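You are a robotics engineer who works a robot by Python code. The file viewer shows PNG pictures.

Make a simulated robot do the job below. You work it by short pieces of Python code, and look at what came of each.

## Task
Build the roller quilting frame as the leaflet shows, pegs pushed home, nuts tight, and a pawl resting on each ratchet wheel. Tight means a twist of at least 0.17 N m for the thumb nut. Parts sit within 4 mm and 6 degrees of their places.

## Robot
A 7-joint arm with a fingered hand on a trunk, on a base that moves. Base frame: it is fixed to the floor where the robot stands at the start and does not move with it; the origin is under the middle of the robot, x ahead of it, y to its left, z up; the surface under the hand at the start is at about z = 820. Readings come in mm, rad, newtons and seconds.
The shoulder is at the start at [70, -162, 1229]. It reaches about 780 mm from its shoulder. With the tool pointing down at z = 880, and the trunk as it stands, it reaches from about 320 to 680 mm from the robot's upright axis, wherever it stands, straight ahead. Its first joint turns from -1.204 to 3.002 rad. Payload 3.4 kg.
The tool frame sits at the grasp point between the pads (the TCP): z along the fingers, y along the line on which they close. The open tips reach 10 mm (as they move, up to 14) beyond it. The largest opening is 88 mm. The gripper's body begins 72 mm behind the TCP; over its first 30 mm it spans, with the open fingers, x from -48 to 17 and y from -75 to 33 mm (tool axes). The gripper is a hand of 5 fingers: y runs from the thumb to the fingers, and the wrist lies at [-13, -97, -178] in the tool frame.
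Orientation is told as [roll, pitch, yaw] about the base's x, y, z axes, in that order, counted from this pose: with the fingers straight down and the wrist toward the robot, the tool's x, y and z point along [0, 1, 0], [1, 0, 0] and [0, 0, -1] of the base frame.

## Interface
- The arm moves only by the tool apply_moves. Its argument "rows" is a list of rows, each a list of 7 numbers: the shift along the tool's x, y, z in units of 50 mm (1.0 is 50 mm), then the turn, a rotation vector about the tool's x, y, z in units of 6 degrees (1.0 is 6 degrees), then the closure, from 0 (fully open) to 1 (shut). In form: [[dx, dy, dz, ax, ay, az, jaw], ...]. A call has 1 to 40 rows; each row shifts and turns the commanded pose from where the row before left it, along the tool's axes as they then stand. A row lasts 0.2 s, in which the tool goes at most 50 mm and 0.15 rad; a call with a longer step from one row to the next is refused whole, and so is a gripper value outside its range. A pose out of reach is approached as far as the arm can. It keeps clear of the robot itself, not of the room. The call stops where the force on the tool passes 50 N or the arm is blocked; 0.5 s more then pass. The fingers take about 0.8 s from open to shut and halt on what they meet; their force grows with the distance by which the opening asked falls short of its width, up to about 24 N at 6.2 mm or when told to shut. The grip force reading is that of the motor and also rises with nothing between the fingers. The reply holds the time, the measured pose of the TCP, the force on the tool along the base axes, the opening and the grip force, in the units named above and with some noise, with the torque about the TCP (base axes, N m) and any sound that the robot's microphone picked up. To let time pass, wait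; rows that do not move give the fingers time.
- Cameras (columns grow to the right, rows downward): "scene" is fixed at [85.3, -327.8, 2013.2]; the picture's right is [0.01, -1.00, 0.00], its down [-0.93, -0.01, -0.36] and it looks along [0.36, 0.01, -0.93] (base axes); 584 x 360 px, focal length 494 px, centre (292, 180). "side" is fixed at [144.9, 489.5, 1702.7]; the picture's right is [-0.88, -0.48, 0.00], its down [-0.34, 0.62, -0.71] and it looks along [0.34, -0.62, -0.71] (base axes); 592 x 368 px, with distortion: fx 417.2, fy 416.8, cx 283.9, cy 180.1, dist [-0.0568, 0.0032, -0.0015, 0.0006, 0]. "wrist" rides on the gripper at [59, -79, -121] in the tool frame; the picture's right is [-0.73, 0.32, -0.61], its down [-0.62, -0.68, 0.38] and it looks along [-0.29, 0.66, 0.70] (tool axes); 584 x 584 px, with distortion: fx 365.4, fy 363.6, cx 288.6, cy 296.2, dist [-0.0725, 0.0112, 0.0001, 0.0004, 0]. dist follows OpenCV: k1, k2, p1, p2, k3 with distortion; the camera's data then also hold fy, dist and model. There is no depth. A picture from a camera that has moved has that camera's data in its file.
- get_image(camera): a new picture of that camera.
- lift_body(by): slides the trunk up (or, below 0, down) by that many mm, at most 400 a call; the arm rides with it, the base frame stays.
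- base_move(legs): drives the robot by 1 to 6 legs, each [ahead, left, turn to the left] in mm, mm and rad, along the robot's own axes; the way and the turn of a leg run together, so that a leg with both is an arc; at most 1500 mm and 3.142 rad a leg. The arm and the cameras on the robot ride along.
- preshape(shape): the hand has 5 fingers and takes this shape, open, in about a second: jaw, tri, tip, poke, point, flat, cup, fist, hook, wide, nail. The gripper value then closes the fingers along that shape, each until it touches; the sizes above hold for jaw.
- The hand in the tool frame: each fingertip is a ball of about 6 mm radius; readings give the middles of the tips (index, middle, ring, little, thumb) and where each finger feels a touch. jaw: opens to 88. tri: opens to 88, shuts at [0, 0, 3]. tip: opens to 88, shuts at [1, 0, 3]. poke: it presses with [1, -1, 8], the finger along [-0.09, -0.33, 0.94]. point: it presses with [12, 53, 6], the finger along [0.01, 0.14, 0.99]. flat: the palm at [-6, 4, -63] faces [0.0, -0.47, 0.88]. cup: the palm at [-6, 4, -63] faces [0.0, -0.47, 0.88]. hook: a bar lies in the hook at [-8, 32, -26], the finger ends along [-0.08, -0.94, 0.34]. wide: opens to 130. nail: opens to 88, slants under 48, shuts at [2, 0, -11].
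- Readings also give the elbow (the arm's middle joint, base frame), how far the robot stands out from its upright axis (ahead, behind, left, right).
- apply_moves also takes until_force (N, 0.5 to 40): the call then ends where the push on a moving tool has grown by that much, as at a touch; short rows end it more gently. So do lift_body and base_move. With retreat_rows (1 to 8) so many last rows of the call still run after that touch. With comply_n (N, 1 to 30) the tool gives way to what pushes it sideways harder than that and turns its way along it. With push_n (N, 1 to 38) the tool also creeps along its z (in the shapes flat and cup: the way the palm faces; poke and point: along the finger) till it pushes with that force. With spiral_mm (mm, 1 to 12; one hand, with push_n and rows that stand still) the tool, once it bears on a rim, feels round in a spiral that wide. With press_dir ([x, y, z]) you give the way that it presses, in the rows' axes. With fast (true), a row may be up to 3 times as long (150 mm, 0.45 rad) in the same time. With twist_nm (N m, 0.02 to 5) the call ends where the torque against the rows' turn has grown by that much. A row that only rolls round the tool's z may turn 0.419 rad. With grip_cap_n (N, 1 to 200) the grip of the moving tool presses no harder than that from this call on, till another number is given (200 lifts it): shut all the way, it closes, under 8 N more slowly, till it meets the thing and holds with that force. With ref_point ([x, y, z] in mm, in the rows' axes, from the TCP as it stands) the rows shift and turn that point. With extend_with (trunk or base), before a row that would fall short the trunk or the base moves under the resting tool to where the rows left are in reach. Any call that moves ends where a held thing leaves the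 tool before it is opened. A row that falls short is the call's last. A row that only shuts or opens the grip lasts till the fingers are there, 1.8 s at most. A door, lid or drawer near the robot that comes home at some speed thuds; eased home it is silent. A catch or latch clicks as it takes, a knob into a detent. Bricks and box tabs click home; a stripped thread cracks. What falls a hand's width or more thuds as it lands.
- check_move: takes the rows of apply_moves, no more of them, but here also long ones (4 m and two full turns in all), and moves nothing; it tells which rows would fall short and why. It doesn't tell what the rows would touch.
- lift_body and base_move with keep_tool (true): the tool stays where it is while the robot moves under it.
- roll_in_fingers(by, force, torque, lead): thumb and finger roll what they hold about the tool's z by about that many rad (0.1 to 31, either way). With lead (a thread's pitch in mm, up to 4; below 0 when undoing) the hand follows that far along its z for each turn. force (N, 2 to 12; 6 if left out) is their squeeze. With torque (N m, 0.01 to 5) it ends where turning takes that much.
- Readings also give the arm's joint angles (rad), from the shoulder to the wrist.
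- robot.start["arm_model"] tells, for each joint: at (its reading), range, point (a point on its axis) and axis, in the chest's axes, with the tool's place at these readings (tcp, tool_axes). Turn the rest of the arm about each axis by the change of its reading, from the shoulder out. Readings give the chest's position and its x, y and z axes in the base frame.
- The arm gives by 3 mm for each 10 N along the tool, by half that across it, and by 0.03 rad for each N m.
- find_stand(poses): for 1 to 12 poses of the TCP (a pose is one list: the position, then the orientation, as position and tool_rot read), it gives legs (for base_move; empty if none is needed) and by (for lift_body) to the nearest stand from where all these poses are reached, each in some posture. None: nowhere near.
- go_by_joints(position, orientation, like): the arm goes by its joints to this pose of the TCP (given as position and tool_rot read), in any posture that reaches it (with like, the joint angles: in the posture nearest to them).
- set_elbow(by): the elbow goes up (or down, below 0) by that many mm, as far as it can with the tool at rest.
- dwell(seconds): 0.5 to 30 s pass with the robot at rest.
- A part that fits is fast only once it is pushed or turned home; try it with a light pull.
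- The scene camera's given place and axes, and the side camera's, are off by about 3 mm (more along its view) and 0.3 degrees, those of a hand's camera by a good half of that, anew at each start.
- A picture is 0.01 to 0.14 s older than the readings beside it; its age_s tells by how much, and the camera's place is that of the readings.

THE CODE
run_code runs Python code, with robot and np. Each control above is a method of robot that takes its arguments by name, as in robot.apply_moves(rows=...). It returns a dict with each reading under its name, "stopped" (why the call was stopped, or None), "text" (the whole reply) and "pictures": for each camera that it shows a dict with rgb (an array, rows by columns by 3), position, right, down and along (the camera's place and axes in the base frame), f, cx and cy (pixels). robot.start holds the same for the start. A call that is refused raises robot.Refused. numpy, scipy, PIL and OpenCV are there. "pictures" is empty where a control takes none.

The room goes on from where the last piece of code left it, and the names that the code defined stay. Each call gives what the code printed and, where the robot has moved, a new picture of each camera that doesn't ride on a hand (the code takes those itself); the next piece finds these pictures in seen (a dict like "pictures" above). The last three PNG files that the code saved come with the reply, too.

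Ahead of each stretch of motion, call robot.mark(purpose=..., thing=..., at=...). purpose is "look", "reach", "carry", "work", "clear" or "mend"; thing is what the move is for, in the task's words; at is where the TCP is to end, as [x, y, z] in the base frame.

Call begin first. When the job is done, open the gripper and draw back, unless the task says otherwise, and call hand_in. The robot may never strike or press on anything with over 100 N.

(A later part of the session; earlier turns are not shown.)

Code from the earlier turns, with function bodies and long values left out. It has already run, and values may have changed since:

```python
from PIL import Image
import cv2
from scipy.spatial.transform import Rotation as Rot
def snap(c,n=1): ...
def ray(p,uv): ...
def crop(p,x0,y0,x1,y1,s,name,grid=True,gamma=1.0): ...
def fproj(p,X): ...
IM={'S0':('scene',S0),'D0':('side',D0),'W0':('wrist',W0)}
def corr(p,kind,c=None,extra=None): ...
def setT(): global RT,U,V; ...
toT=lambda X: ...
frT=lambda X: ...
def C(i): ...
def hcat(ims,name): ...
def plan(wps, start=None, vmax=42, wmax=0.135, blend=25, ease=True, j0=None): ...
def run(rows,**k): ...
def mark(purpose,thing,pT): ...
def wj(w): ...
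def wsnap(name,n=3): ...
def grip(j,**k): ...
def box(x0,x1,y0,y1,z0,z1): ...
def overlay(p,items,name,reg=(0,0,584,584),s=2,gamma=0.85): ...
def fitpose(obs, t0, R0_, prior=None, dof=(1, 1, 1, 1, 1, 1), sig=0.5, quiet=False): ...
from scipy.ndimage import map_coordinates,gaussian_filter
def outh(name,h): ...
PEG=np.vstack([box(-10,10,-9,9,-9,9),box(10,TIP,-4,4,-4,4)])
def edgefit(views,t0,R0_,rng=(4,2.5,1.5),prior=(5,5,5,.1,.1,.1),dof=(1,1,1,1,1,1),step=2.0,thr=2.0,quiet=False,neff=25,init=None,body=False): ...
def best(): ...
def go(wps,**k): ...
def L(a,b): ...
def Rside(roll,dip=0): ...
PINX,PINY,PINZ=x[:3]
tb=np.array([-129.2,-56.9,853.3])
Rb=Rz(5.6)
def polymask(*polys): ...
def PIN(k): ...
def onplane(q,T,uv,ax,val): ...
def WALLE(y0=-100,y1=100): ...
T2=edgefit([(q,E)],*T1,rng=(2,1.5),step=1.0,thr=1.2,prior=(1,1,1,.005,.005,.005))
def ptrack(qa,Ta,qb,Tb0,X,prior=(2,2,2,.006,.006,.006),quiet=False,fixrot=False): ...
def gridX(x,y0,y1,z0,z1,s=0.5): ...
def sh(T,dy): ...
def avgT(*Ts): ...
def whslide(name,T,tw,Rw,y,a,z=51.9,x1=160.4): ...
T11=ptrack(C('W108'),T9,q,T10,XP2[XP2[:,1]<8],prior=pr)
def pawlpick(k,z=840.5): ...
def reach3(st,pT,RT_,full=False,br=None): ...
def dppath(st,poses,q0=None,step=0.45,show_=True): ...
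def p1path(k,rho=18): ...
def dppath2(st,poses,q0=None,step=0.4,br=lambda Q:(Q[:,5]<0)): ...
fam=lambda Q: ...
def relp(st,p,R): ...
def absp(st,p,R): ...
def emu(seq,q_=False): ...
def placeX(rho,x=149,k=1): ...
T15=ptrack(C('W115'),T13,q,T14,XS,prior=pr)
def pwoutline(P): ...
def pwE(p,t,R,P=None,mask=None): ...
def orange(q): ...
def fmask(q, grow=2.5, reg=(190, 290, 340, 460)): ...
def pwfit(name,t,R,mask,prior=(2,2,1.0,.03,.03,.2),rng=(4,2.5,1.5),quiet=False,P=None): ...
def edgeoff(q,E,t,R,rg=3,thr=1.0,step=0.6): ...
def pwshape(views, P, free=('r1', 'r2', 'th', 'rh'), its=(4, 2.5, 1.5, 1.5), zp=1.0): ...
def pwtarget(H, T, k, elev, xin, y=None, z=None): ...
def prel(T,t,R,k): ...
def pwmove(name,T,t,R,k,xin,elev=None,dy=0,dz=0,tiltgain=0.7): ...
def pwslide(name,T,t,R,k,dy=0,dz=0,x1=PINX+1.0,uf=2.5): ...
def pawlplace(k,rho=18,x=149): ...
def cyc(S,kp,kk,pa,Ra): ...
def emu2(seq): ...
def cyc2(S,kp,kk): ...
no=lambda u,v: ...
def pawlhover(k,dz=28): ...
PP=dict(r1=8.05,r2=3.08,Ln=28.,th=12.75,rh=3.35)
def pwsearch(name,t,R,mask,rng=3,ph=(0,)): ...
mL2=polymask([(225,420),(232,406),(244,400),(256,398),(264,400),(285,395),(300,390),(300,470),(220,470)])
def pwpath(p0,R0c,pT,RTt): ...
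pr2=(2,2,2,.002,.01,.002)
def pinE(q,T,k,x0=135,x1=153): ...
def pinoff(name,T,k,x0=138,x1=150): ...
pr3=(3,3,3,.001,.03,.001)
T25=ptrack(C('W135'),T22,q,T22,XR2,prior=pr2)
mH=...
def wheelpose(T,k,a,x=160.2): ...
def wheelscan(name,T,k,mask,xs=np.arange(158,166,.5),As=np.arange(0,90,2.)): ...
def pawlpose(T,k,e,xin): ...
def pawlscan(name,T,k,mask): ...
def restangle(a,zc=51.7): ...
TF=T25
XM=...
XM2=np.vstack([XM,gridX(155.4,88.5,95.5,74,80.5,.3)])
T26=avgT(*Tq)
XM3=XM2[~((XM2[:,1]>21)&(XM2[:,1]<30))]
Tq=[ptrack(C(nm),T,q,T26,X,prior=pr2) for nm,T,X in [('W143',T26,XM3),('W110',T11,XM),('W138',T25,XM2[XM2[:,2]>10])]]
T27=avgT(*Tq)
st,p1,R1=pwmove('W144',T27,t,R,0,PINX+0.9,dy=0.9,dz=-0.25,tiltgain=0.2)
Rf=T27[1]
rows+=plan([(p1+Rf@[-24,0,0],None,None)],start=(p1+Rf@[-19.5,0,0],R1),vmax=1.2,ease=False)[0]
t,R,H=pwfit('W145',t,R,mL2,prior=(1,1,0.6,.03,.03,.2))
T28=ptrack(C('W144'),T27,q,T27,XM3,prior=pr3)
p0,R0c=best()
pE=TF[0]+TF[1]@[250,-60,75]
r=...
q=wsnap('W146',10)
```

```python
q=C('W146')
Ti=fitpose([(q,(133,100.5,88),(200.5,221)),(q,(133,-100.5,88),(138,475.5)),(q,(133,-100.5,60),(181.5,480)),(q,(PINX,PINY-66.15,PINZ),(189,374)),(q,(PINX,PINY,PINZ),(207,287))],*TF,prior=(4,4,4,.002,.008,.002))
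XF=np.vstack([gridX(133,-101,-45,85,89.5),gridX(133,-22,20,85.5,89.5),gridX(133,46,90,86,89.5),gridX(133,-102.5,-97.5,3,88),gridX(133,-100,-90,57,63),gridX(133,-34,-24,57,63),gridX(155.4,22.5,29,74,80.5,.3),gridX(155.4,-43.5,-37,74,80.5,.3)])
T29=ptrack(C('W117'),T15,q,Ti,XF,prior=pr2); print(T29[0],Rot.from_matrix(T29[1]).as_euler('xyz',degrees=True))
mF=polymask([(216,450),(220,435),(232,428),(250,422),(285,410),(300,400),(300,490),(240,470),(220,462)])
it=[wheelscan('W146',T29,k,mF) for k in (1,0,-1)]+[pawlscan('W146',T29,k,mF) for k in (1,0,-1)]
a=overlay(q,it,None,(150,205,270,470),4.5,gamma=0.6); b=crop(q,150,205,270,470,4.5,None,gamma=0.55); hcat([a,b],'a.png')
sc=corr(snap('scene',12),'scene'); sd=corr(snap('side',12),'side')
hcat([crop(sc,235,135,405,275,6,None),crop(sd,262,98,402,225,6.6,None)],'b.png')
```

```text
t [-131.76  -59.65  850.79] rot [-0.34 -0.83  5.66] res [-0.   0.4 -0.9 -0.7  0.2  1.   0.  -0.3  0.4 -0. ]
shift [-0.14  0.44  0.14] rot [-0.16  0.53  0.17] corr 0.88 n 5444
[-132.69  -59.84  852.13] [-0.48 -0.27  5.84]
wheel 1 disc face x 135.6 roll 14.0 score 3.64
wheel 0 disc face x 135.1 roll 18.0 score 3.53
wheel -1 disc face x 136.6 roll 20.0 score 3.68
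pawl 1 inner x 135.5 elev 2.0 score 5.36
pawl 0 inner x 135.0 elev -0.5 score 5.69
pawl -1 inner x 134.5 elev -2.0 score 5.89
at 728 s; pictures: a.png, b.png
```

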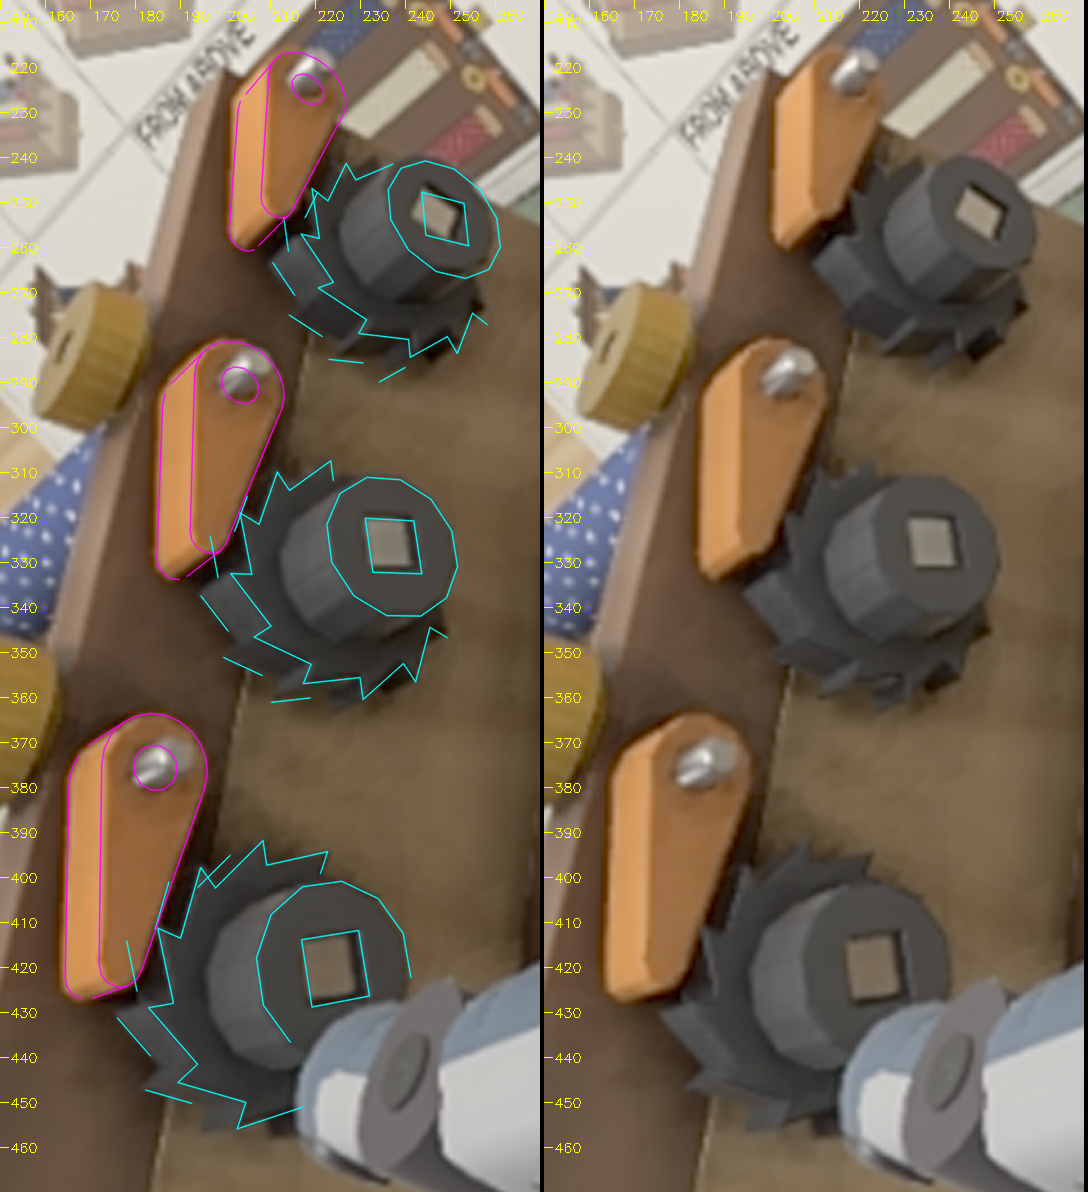

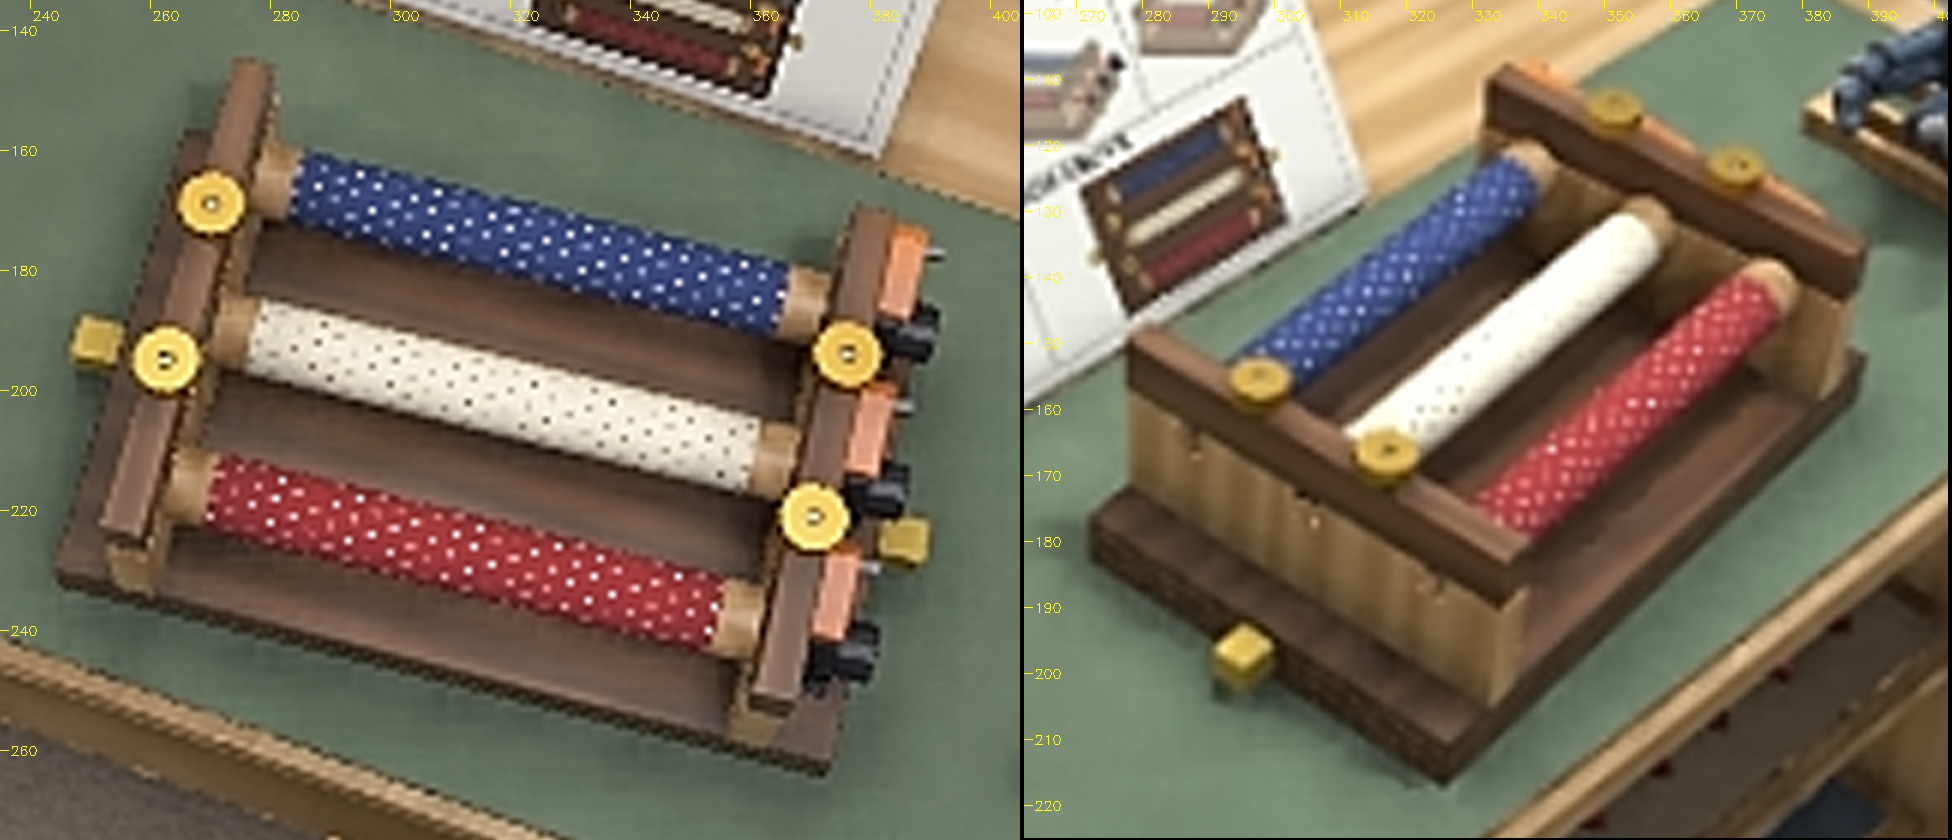

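```python
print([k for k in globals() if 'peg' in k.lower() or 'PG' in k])
q=C('W98')
for uv in [(292.3,502.5),(293.5,537.5),(314,501),(316.5,540),(337,501.5),(339,538)]: print(uv,'x=160:',onplane(q,T2,uv,0,160).round(1),'x=176:',onplane(q,T2,uv,0,176).round(1))
q=C('W143')
a=crop(C('W98'),275,485,355,555,10,None); b=crop(q,345,415,425,485,10,None); hcat([a,b],'a.png')
print([k for k in IM if not k.startswith('W')][-30:])
```

```text
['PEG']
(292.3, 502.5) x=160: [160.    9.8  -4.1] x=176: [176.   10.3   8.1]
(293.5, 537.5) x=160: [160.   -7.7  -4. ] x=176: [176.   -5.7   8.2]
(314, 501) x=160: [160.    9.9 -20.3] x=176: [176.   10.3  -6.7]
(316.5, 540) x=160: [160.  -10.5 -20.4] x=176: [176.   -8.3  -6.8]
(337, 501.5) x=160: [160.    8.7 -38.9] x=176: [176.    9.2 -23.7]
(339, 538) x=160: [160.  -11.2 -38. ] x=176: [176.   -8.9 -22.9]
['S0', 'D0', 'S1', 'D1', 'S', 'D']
at 728 s; pictures: a.png
```

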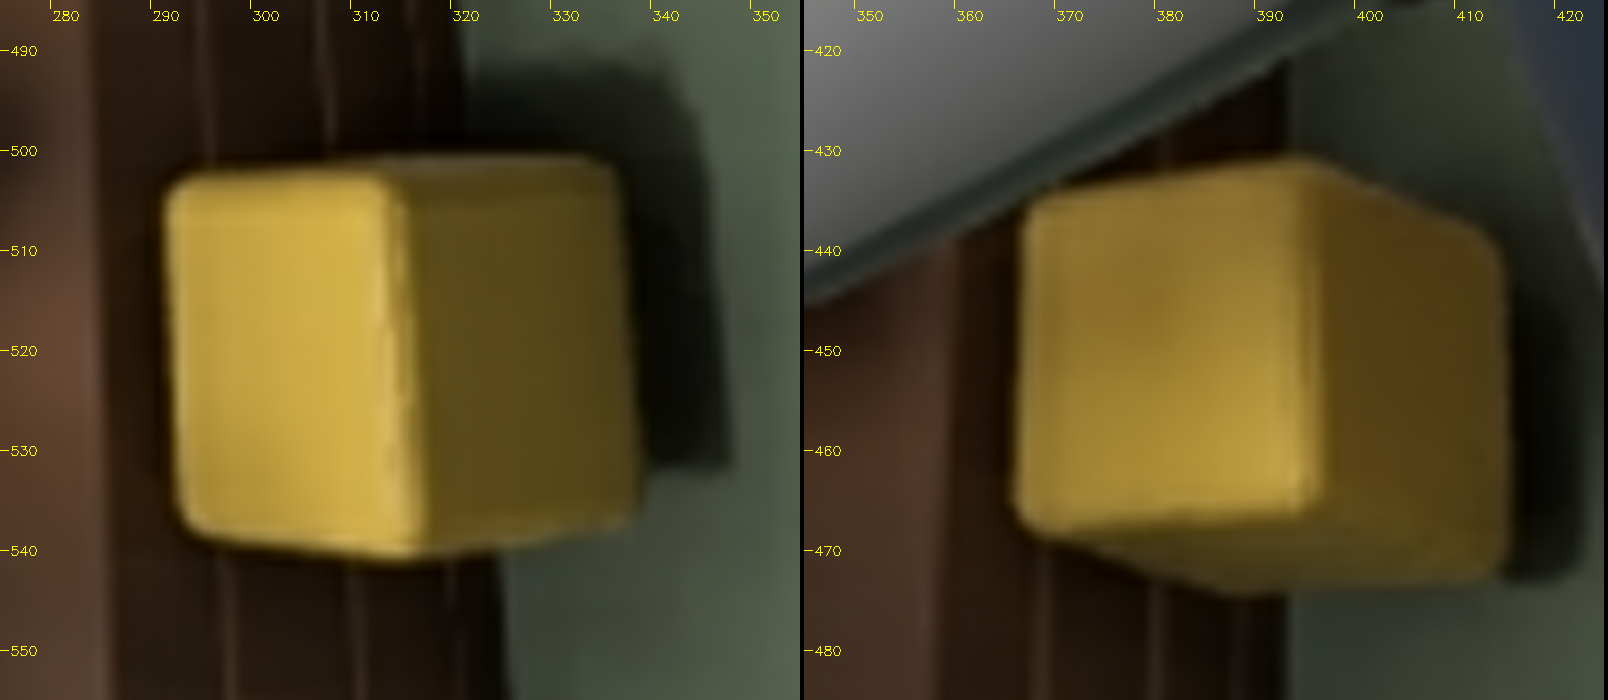

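```python
print(PEG if np.size(PEG)<30 else (np.array(PEG).reshape(-1,3).min(0),np.array(PEG).reshape(-1,3).max(0)))
# right peg: inner top corners, and the board's top edge, triangulated from two wrist views in frame coordinates
def triF(obs):
    A=np.zeros((3,3)); b=np.zeros(3)
    for qq,T,uv in obs:
        c=T[1].T@(toT(qq['position'])-T[0]); d=T[1].T@(RT.T@ray(qq,uv)[0]); M=np.eye(3)-np.outer(d,d); A+=M; b+=M@c
    return np.linalg.solve(A,b)
q130=C('W130')
Tt=fitpose([(q130,(160,-113,1),(110,459.5)),(q130,(160,113,1),(326,579)),(q130,(133,100.5,88),(419,556)),(q130,(125,33,100),(374,504))],*TF,prior=(6,6,4,.003,.003,.01))
a=crop(q130,185,505,265,575,10,None,gamma=0.8)
BRD=box(-160,160,-113,113,-27,1)
Tsc=edgefit([(sc,BRD[[1,3,4,5,6,7,8,9,10,11]][:0] if False else np.vstack([L((-160,-113,1),(-160,113,1)),L((-160,-113,1),(160,-113,1)),L((160,-113,1),(160,-85,1)),L((-133,-100,88),(-133,-50,88)),L((-117,50,88),(-117,100,88)),L((117,50,88),(117,100,88))]))],*T29,rng=(3,2,1.5),step=2,dof=(1,1,0,0,0,1))
ims=[]
for cam,reg in [(sc,(240,178,268,204)),(sc,(370,212,398,238)),(sd,(282,184,310,210))]:
    ims.append(overlay(cam,[(box(160,177,-9,9,-22,-4),*Tsc),(box(-177,-160,-9,9,-22,-4),*Tsc),(BRD,*Tsc,(255,0,255))],None,reg,22,gamma=0.8))
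hcat(ims,'a.png')
hcat([a,crop(sc,240,178,268,204,26,None,gamma=0.7)[:700],crop(sd,282,184,306,210,24,None,gamma=0.7)],'b.png')
```

```text
(array([-10.,  -9.,  -9.]), array([66.5,  9. ,  9. ]))
t [-131.63  -52.12  840.74] rot [-0.52 -0.81  7.61] res [-0.1 -0.2 11.1  2.2 -1.9 -3.9  0.2  0.3]
t [-130.    -50.88  852.13] rpy [-0.48 -0.27  5.62] n 345 / 362 med 0.12 sd [0.35 0.29 0.   0.   0.   0.15]
at 728 s; pictures: a.png
```

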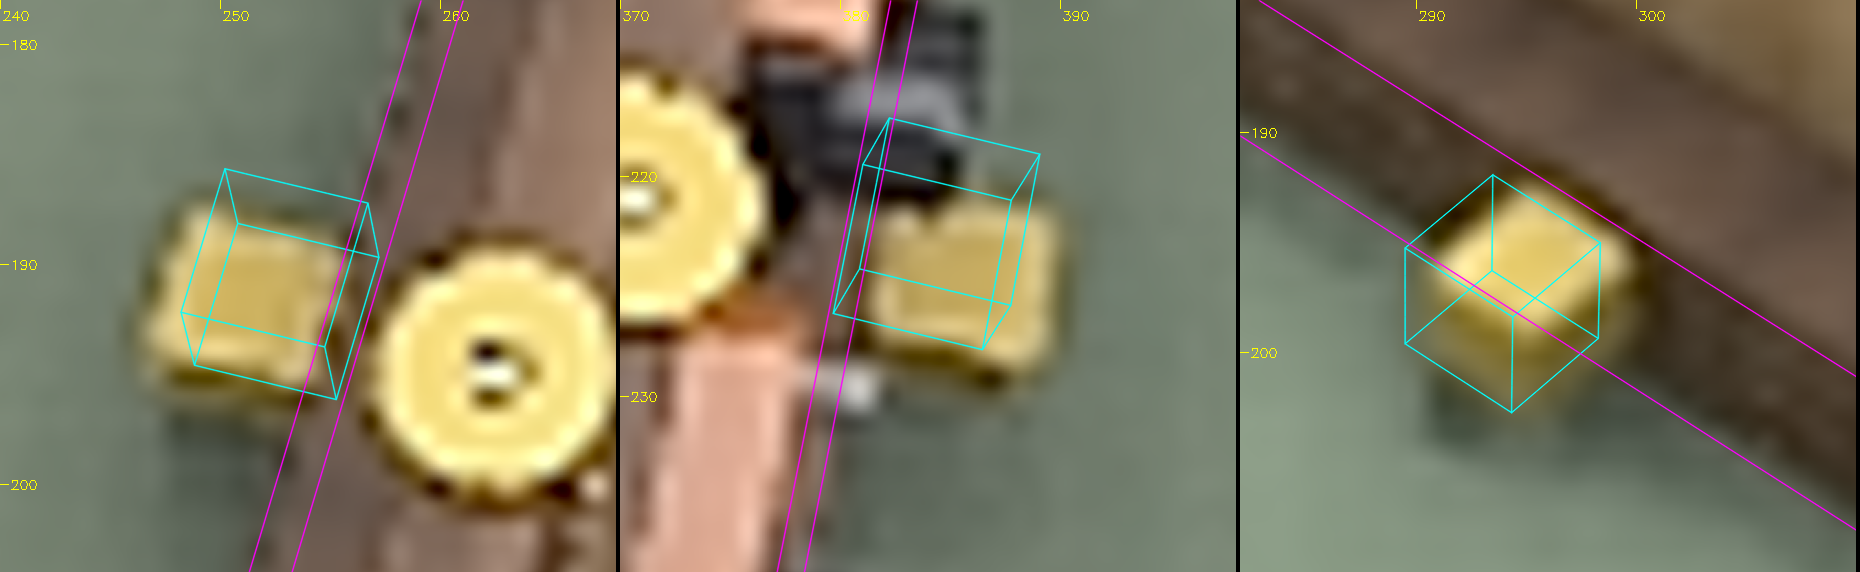

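```python
nut=[((-125,33,100),(270.2,168.8)),((-125,-33,100),(262.4,194.9)),((125,33,100),(376.3,194.0)),((125,-33,100),(370.6,221.0))]
Tsc=fitpose([(sc,X,uv) for X,uv in nut],tb,Rb,prior=(9,9,0.5,.001,.001,.05))
def prof(cam,T,z,ys,xs):
    X=np.array([[[x,y,z] for x in xs] for y in ys],float); u,v=fproj(cam,frT(X@T[1].T+T[0]))
    return np.stack([map_coordinates(cam['rgbf'][...,c],[v,u],order=3).mean(0) for c in range(3)],1)
def edgeat(p,xs,f):
    w=f(p); g=np.abs(np.gradient(gaussian_filter(w,4))); return xs[g.argmax()]
for s in (-1,1):
    xs=s*np.arange(170,192,.1); xo=edgeat(prof(sc,Tsc,-4,np.arange(-6,2.1,1),xs),xs,lambda p:p[:,0]-p[:,2])
    xs=s*np.arange(152,168,.1); xb=edgeat(prof(sc,Tsc,1,np.arange(-110,-95,1) if s>0 else np.arange(-60,-20,1),xs),xs,lambda p:p[:,0]-p[:,1])
    print('side',s,'peg outer x %.1f'%xo,'board edge %.1f'%xb,'stands out %.1f'%abs(xo-xb))
PH_=np.vstack([box(160,179,-9,9,-22,-4),box(-179,-160,-9,9,-22,-4)]); BE=np.vstack([L((-160,-100,1),(-160,100,1)),L((160,-100,1),(160,100,1))])
Tsd=fitpose([(sd,(-125,33,100),(297.7,155.3)),(sd,(-125,-33,100),(317.3,166.0)),(sd,(125,33,100),(351.5,114)),(sd,(125,-33,100),(370,123))],*Tsc,prior=(9,9,0.5,.001,.001,.01))
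hcat([overlay(cam,[(PH_,*T),(BE,*T,(255,0,255))],None,reg,22,gamma=0.8) for cam,T,reg in [(sc,Tsc,(240,178,268,204)),(sc,Tsc,(370,212,398,238)),(sd,Tsd,(282,184,310,210))]],'a.png')
```

```text
t [-129.04  -58.49  853.3 ] rot [-0.   -0.    5.65] res [-0.1 -0.   0.1 -0.  -0.  -0.1  0.1  0.1]
side -1 peg outer x -179.6 board edge -159.6 stands out 20.0
side 1 peg outer x 181.0 board edge 159.8 stands out 21.2
t [-130.18  -58.78  853.28] rot [-0.    0.    5.71] res [ 0.2 -0.1 -0.2  0.3  0.1 -0.1  0.  -0.1]
at 728 s; pictures: a.png
```

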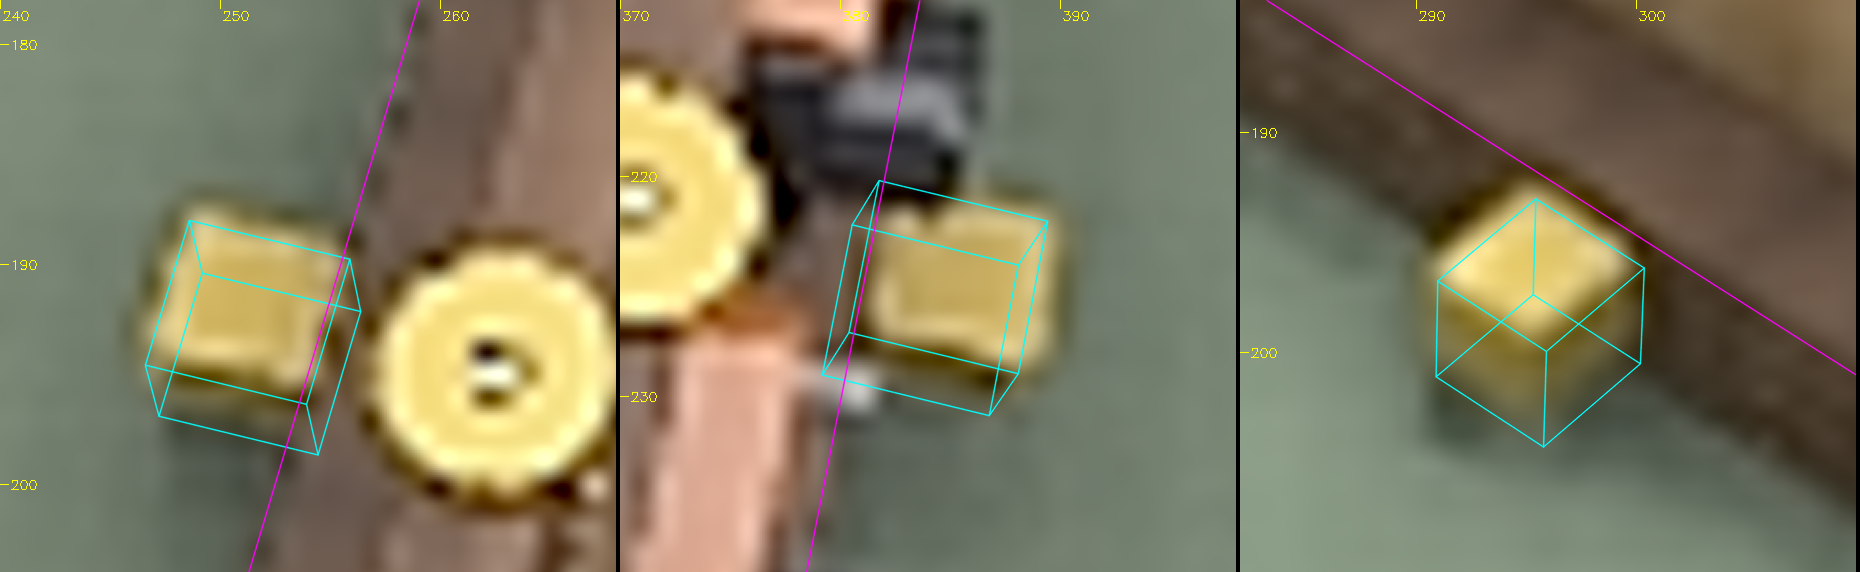

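```python
q130=C('W130')
Tt=fitpose([(q130,(133,100.5,88),(419,556)),(q130,(125,33,100),(374,504)),(q130,(133,-100.5,88),(183,403.5))][:2],*T29,prior=(6,6,2,.002,.002,.003))
print(Tt[1].T@(toT(q130['position'])-Tt[0]))
for nm,T,be,pi,po in [('W98',T2,(285,520),(291.7,520),(315.5,520)),('W143',T26,(359.2,450),(366.4,450),(396,450))]:
    qq=C(nm); b=onplane(qq,T,be,0,160); 
    for dz in (4.5,5.4): print(nm,'board top z %.1f'%b[2],'peg top %.1f lower: inner x %.1f outer x %.1f'%(dz,onplane(qq,T,pi,2,b[2]-dz)[0],onplane(qq,T,po,2,b[2]-dz)[0]))
hcat([crop(q130,185,500,255,570,11,None,gamma=0.6),crop(C('W146'),275,310,345,380,11,None,gamma=0.7)],'a.png')
```

```text
t [-129.    -58.43  851.43] rot [-0.46 -0.29  5.93] res [-0.3  0.5  0.3 -0.4]
[ 205.09 -154.21  272.28]
W98 board top z 1.4 peg top 4.5 lower: inner x 160.2 outer x 180.5
W98 board top z 1.4 peg top 5.4 lower: inner x 159.0 outer x 179.4
W143 board top z 2.4 peg top 4.5 lower: inner x 160.9 outer x 181.0
W143 board top z 2.4 peg top 5.4 lower: inner x 160.1 outer x 180.3
at 728 s; pictures: a.png
```

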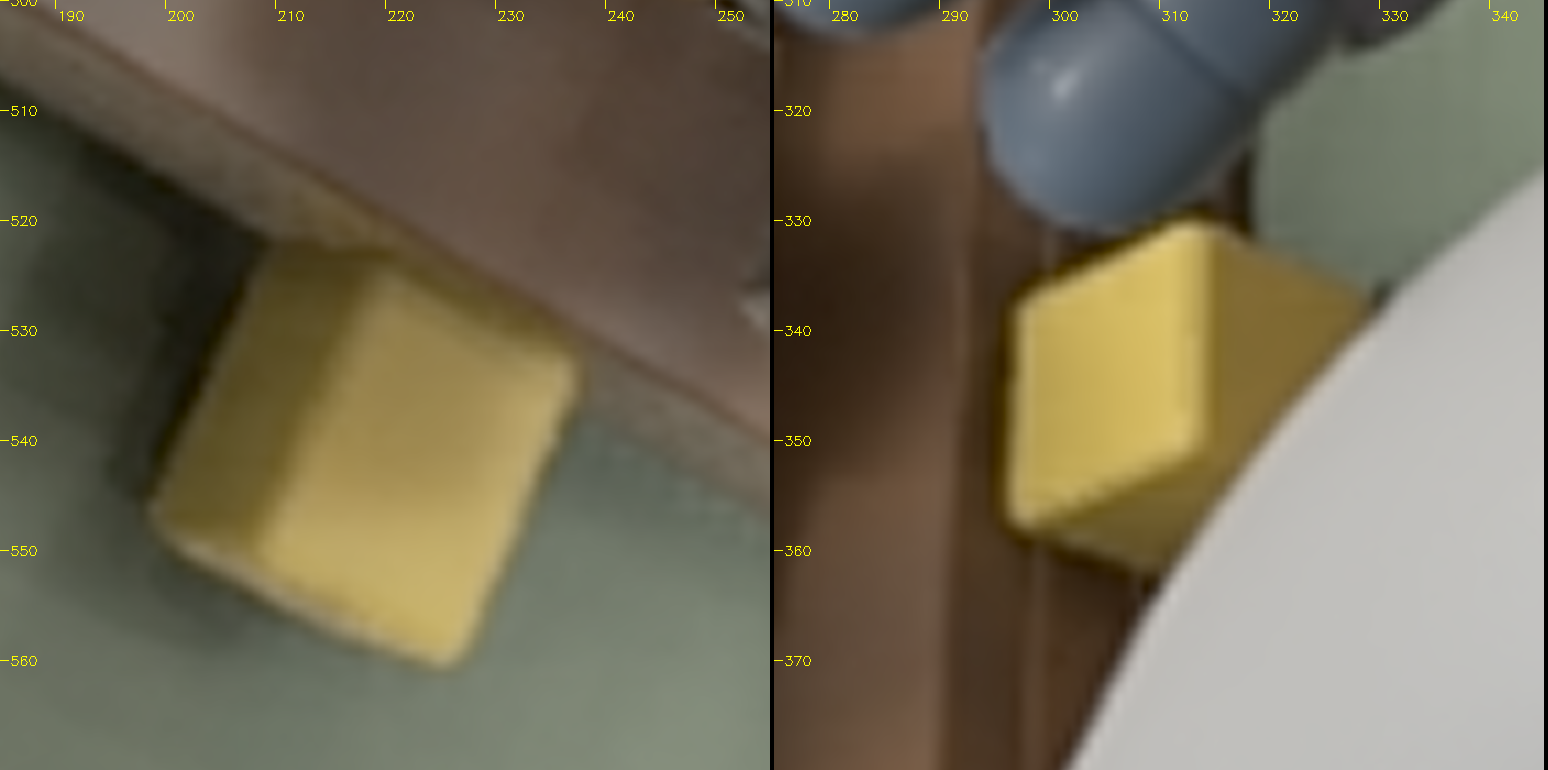

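```python
import io
def showprof(cam,T,z,ys,xs):
    p=prof(cam,T,z,ys,xs); return p
xs=np.arange(152,188,.1)
im=[]
X=np.array([[[x,y,-4.] for x in xs] for y in np.arange(-30,30,.1)]); u,v=fproj(q130,frT(X@Tt[1].T+Tt[0]))
a=np.stack([map_coordinates(q130['rgbf'][...,c],[v,u],order=3) for c in range(3)],-1); a=(np.clip(a/255,0,1)**0.7*255).astype(np.uint8); a=cv2.resize(a,None,fx=2.5,fy=1.5)
for x in range(152,188,2): cv2.line(a,(int((x-152)*25),0),(int((x-152)*25),12),(0,255,255),1); cv2.putText(a,str(x),(int((x-152)*25),26),0,0.45,(0,255,255),1)
Image.fromarray(a).save('a.png')
c=Tt[1].T@(toT(q130['position'])-Tt[0]); print('board top edge appears at x =',160+(160-c[0])*(5/(c[2]-1)),'; bottom edge at',160+(c[0]-160)*(23/(c[2]+27)),'; head bottom outer at',180+(c[0]-180)*18/(c[2]+22))
```

```text
board top edge appears at x = 159.16898001270386 ; bottom edge at 163.46504535062965 ; head bottom outer at 181.53451235808106
at 728 s; pictures: a.png
```

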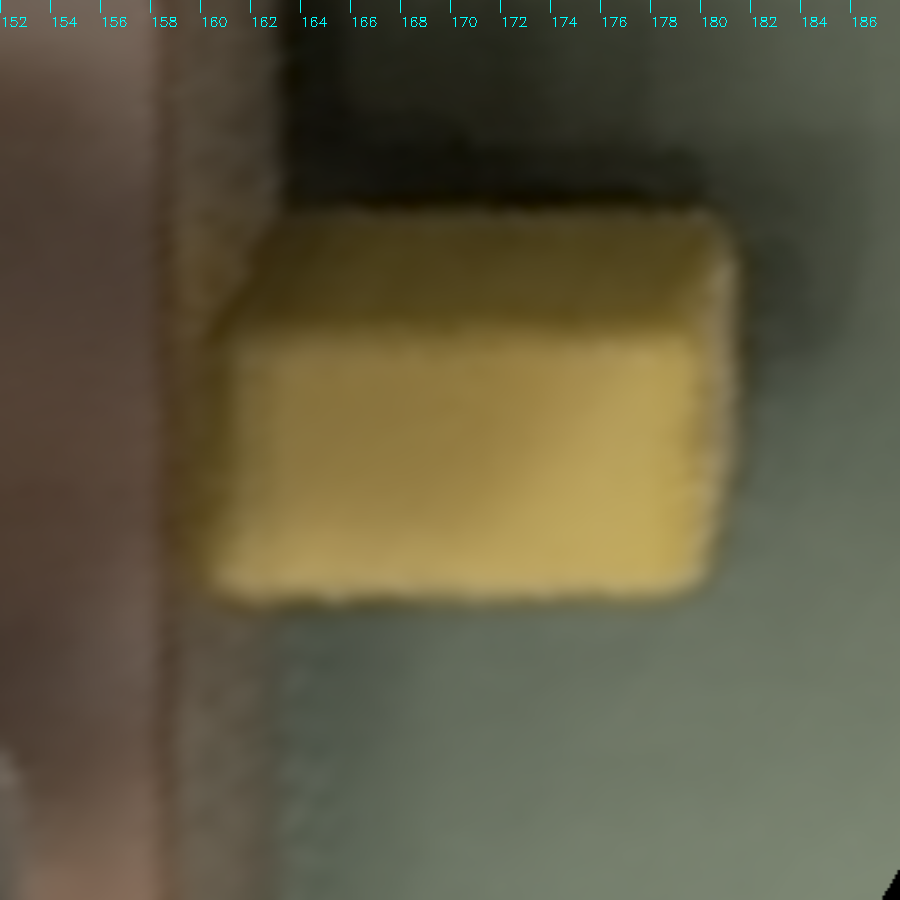

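```python
p0,R0c=best(); pE=np.array([170,-130,1020.])
mark('clear','quilting frame',pE)
r=go([(pE,Rside(15,15),0.0)],vmax=32)
sc=corr(snap('scene',10),'scene'); s0=IM['S0'][1]
a=crop(s0,40,0,584,360,1.8,None); b=crop(sc,40,0,584,360,1.8,None); hcat([a,b],'a.png')
crop(sc,335,160,405,265,11,'b.png');
```

```text
t 729.4 stop None | T [ 170.41 -129.01 1020.4 ] yaw 1.70 z [-0.96 -0.1  -0.26] | F [-0.54  0.34  0.8 ] M [-0.02 -0.04 -0.01] w 83.6 g 0.0 q [ 0.89  2.01 -1.6   2.47  1.31  0.25  1.52]
    joints allow a turn about the tool's z of: [0.873, -1.92]
at 729 s; pictures: scene, side, a.png, b.png
```

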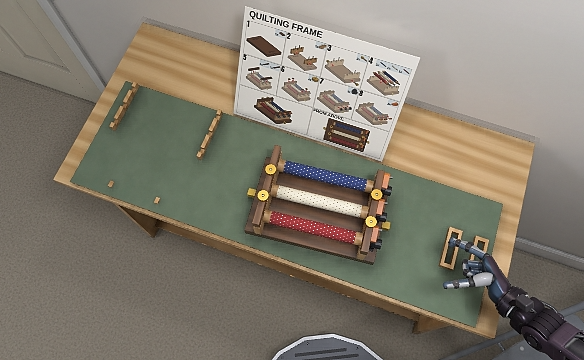

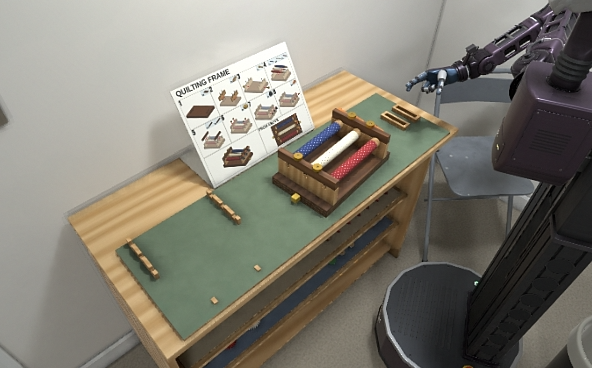

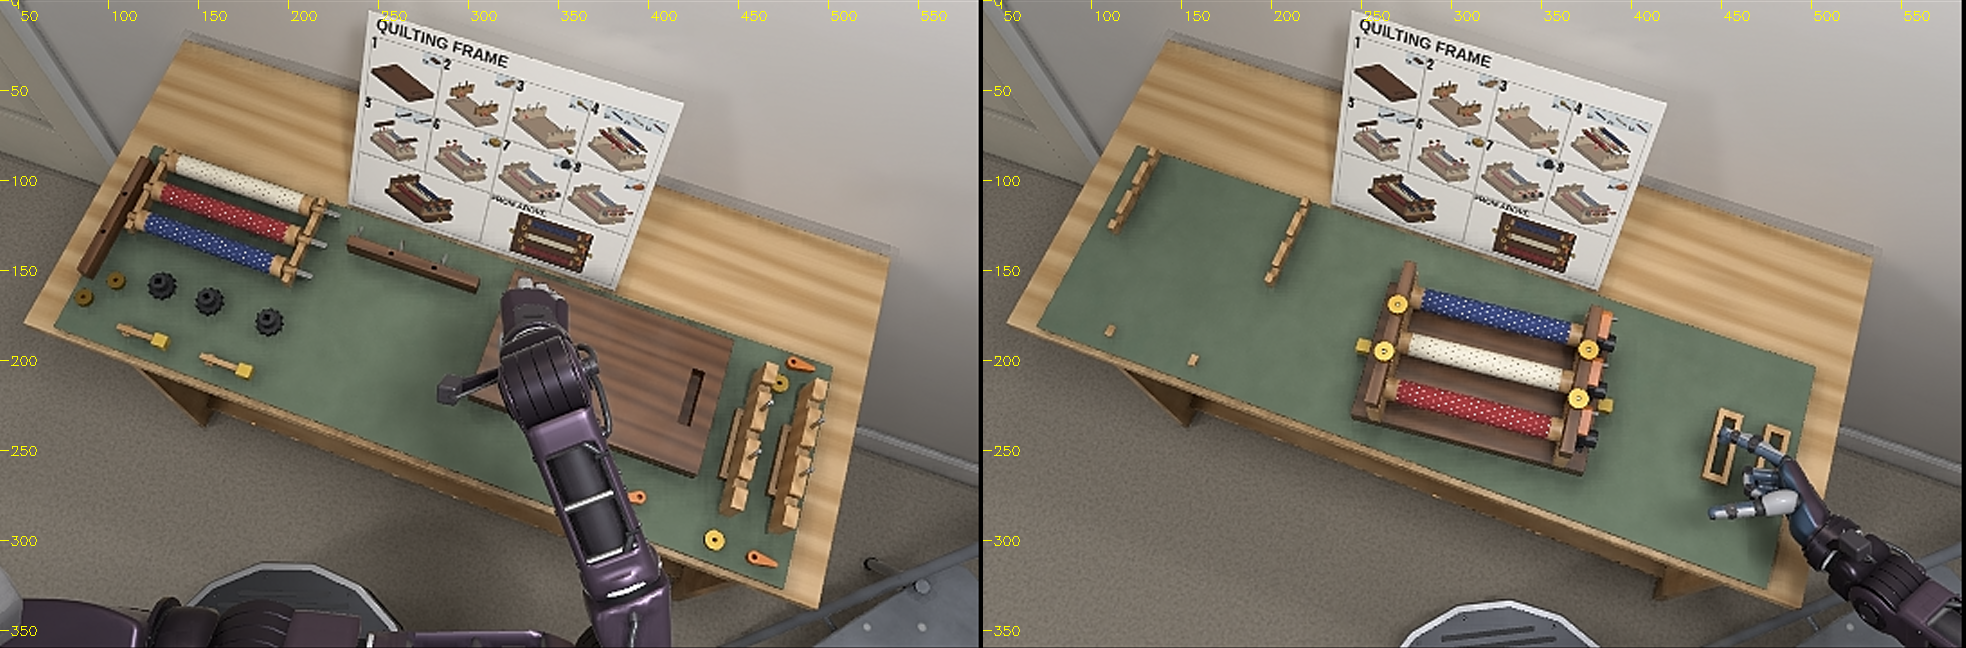

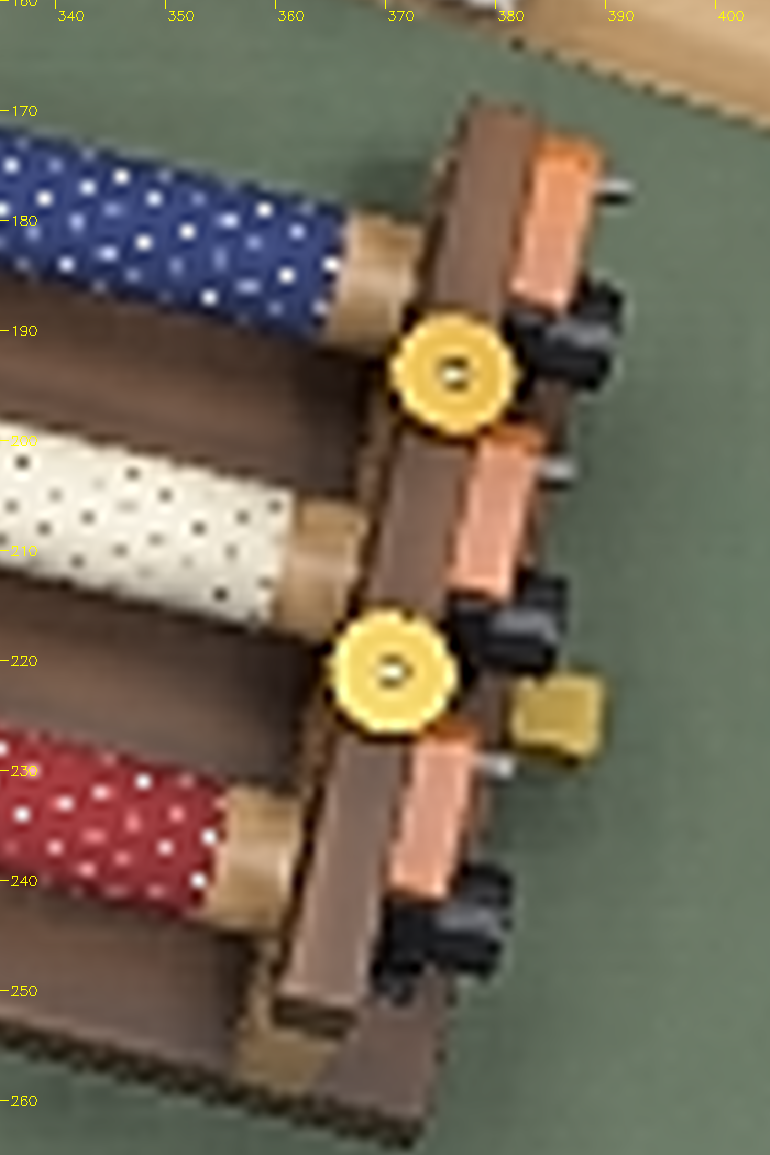

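```python
q=wsnap('W147',12)
for nm,T,ks,mk in [('W146',T29,(1,0,-1),mF),('W143',T26,(1,),lambda u,v:False),('W138',T25,(1,-1),mH)]:
    qq=C(nm)
    for k in ks:
        t0_,R0_=pawlpose(T,k,-1,134.8)
        t_,R_=edgefit([(qq,pwE(qq,t0_,R0_,mask=mk))],t0_,R0_,rng=(3,2,1.5),step=0.6,thr=1.2,body=True,dof=(1,1,1,0,0,1),prior=(2,2,1,.1,.1,.2),quiet=True)
        xt=T[1].T@R_[:,0]; print(nm,k,'elev %.1f'%np.degrees(np.arctan2(xt[2],-xt[1])),(T[1].T@(t_-T[0])-[PP['th'],PINY+66.15*k,PINZ]).round(1))
u,v=fproj(q,frT(T29[0]+T29[1]@[145,0,65])); u,v=float(u),float(v)
hcat([crop(q,u-70,v-100,u+70,v+110,5,None,gamma=0.6),crop(C('W146'),195,210,265,290,13,None,gamma=0.5)],'a.png')
```

```text
W146 1 elev -1.5 [135.1   1.4   0.9]
W146 0 elev -1.4 [135.2   0.7   0.4]
W146 -1 elev -1.4 [134.8   0.1  -0.1]
W143 1 elev -2.1 [135.5   0.5   0.6]
W138 1 elev -2.5 [135.2   1.3   1. ]
W138 -1 elev -1.1 [135.2  -0.3   0.3]
at 729 s; pictures: a.png
```

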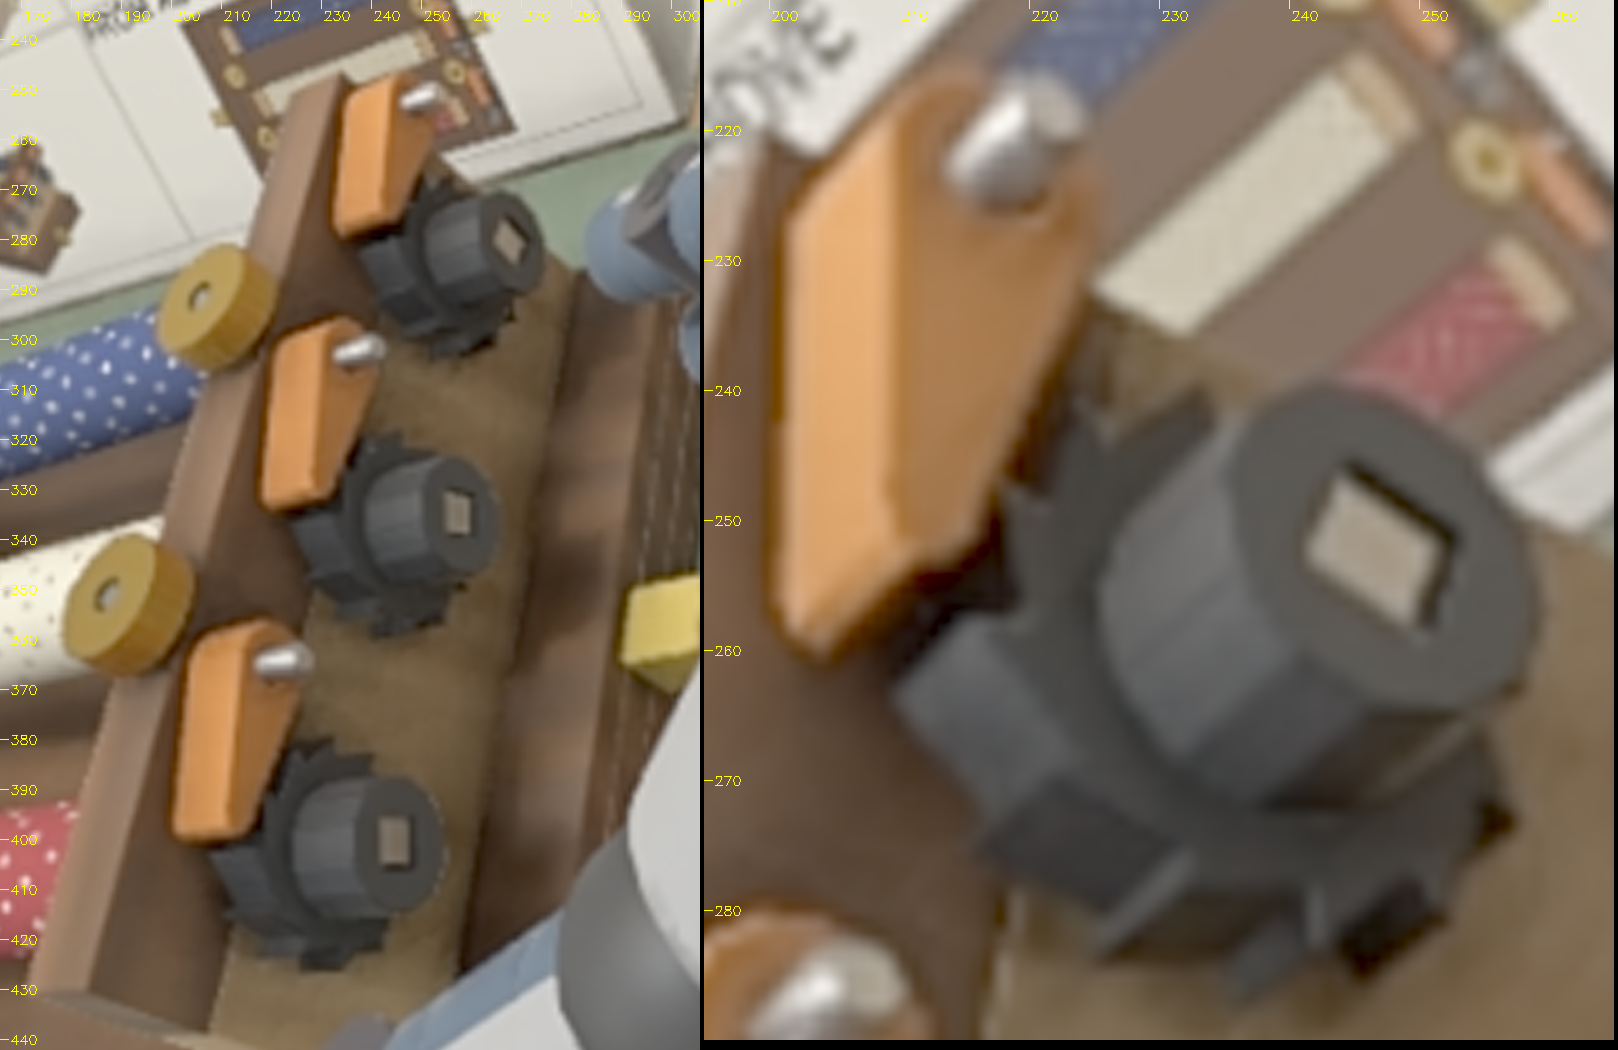

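Request:
hand_in()

```text
Handed in.
```

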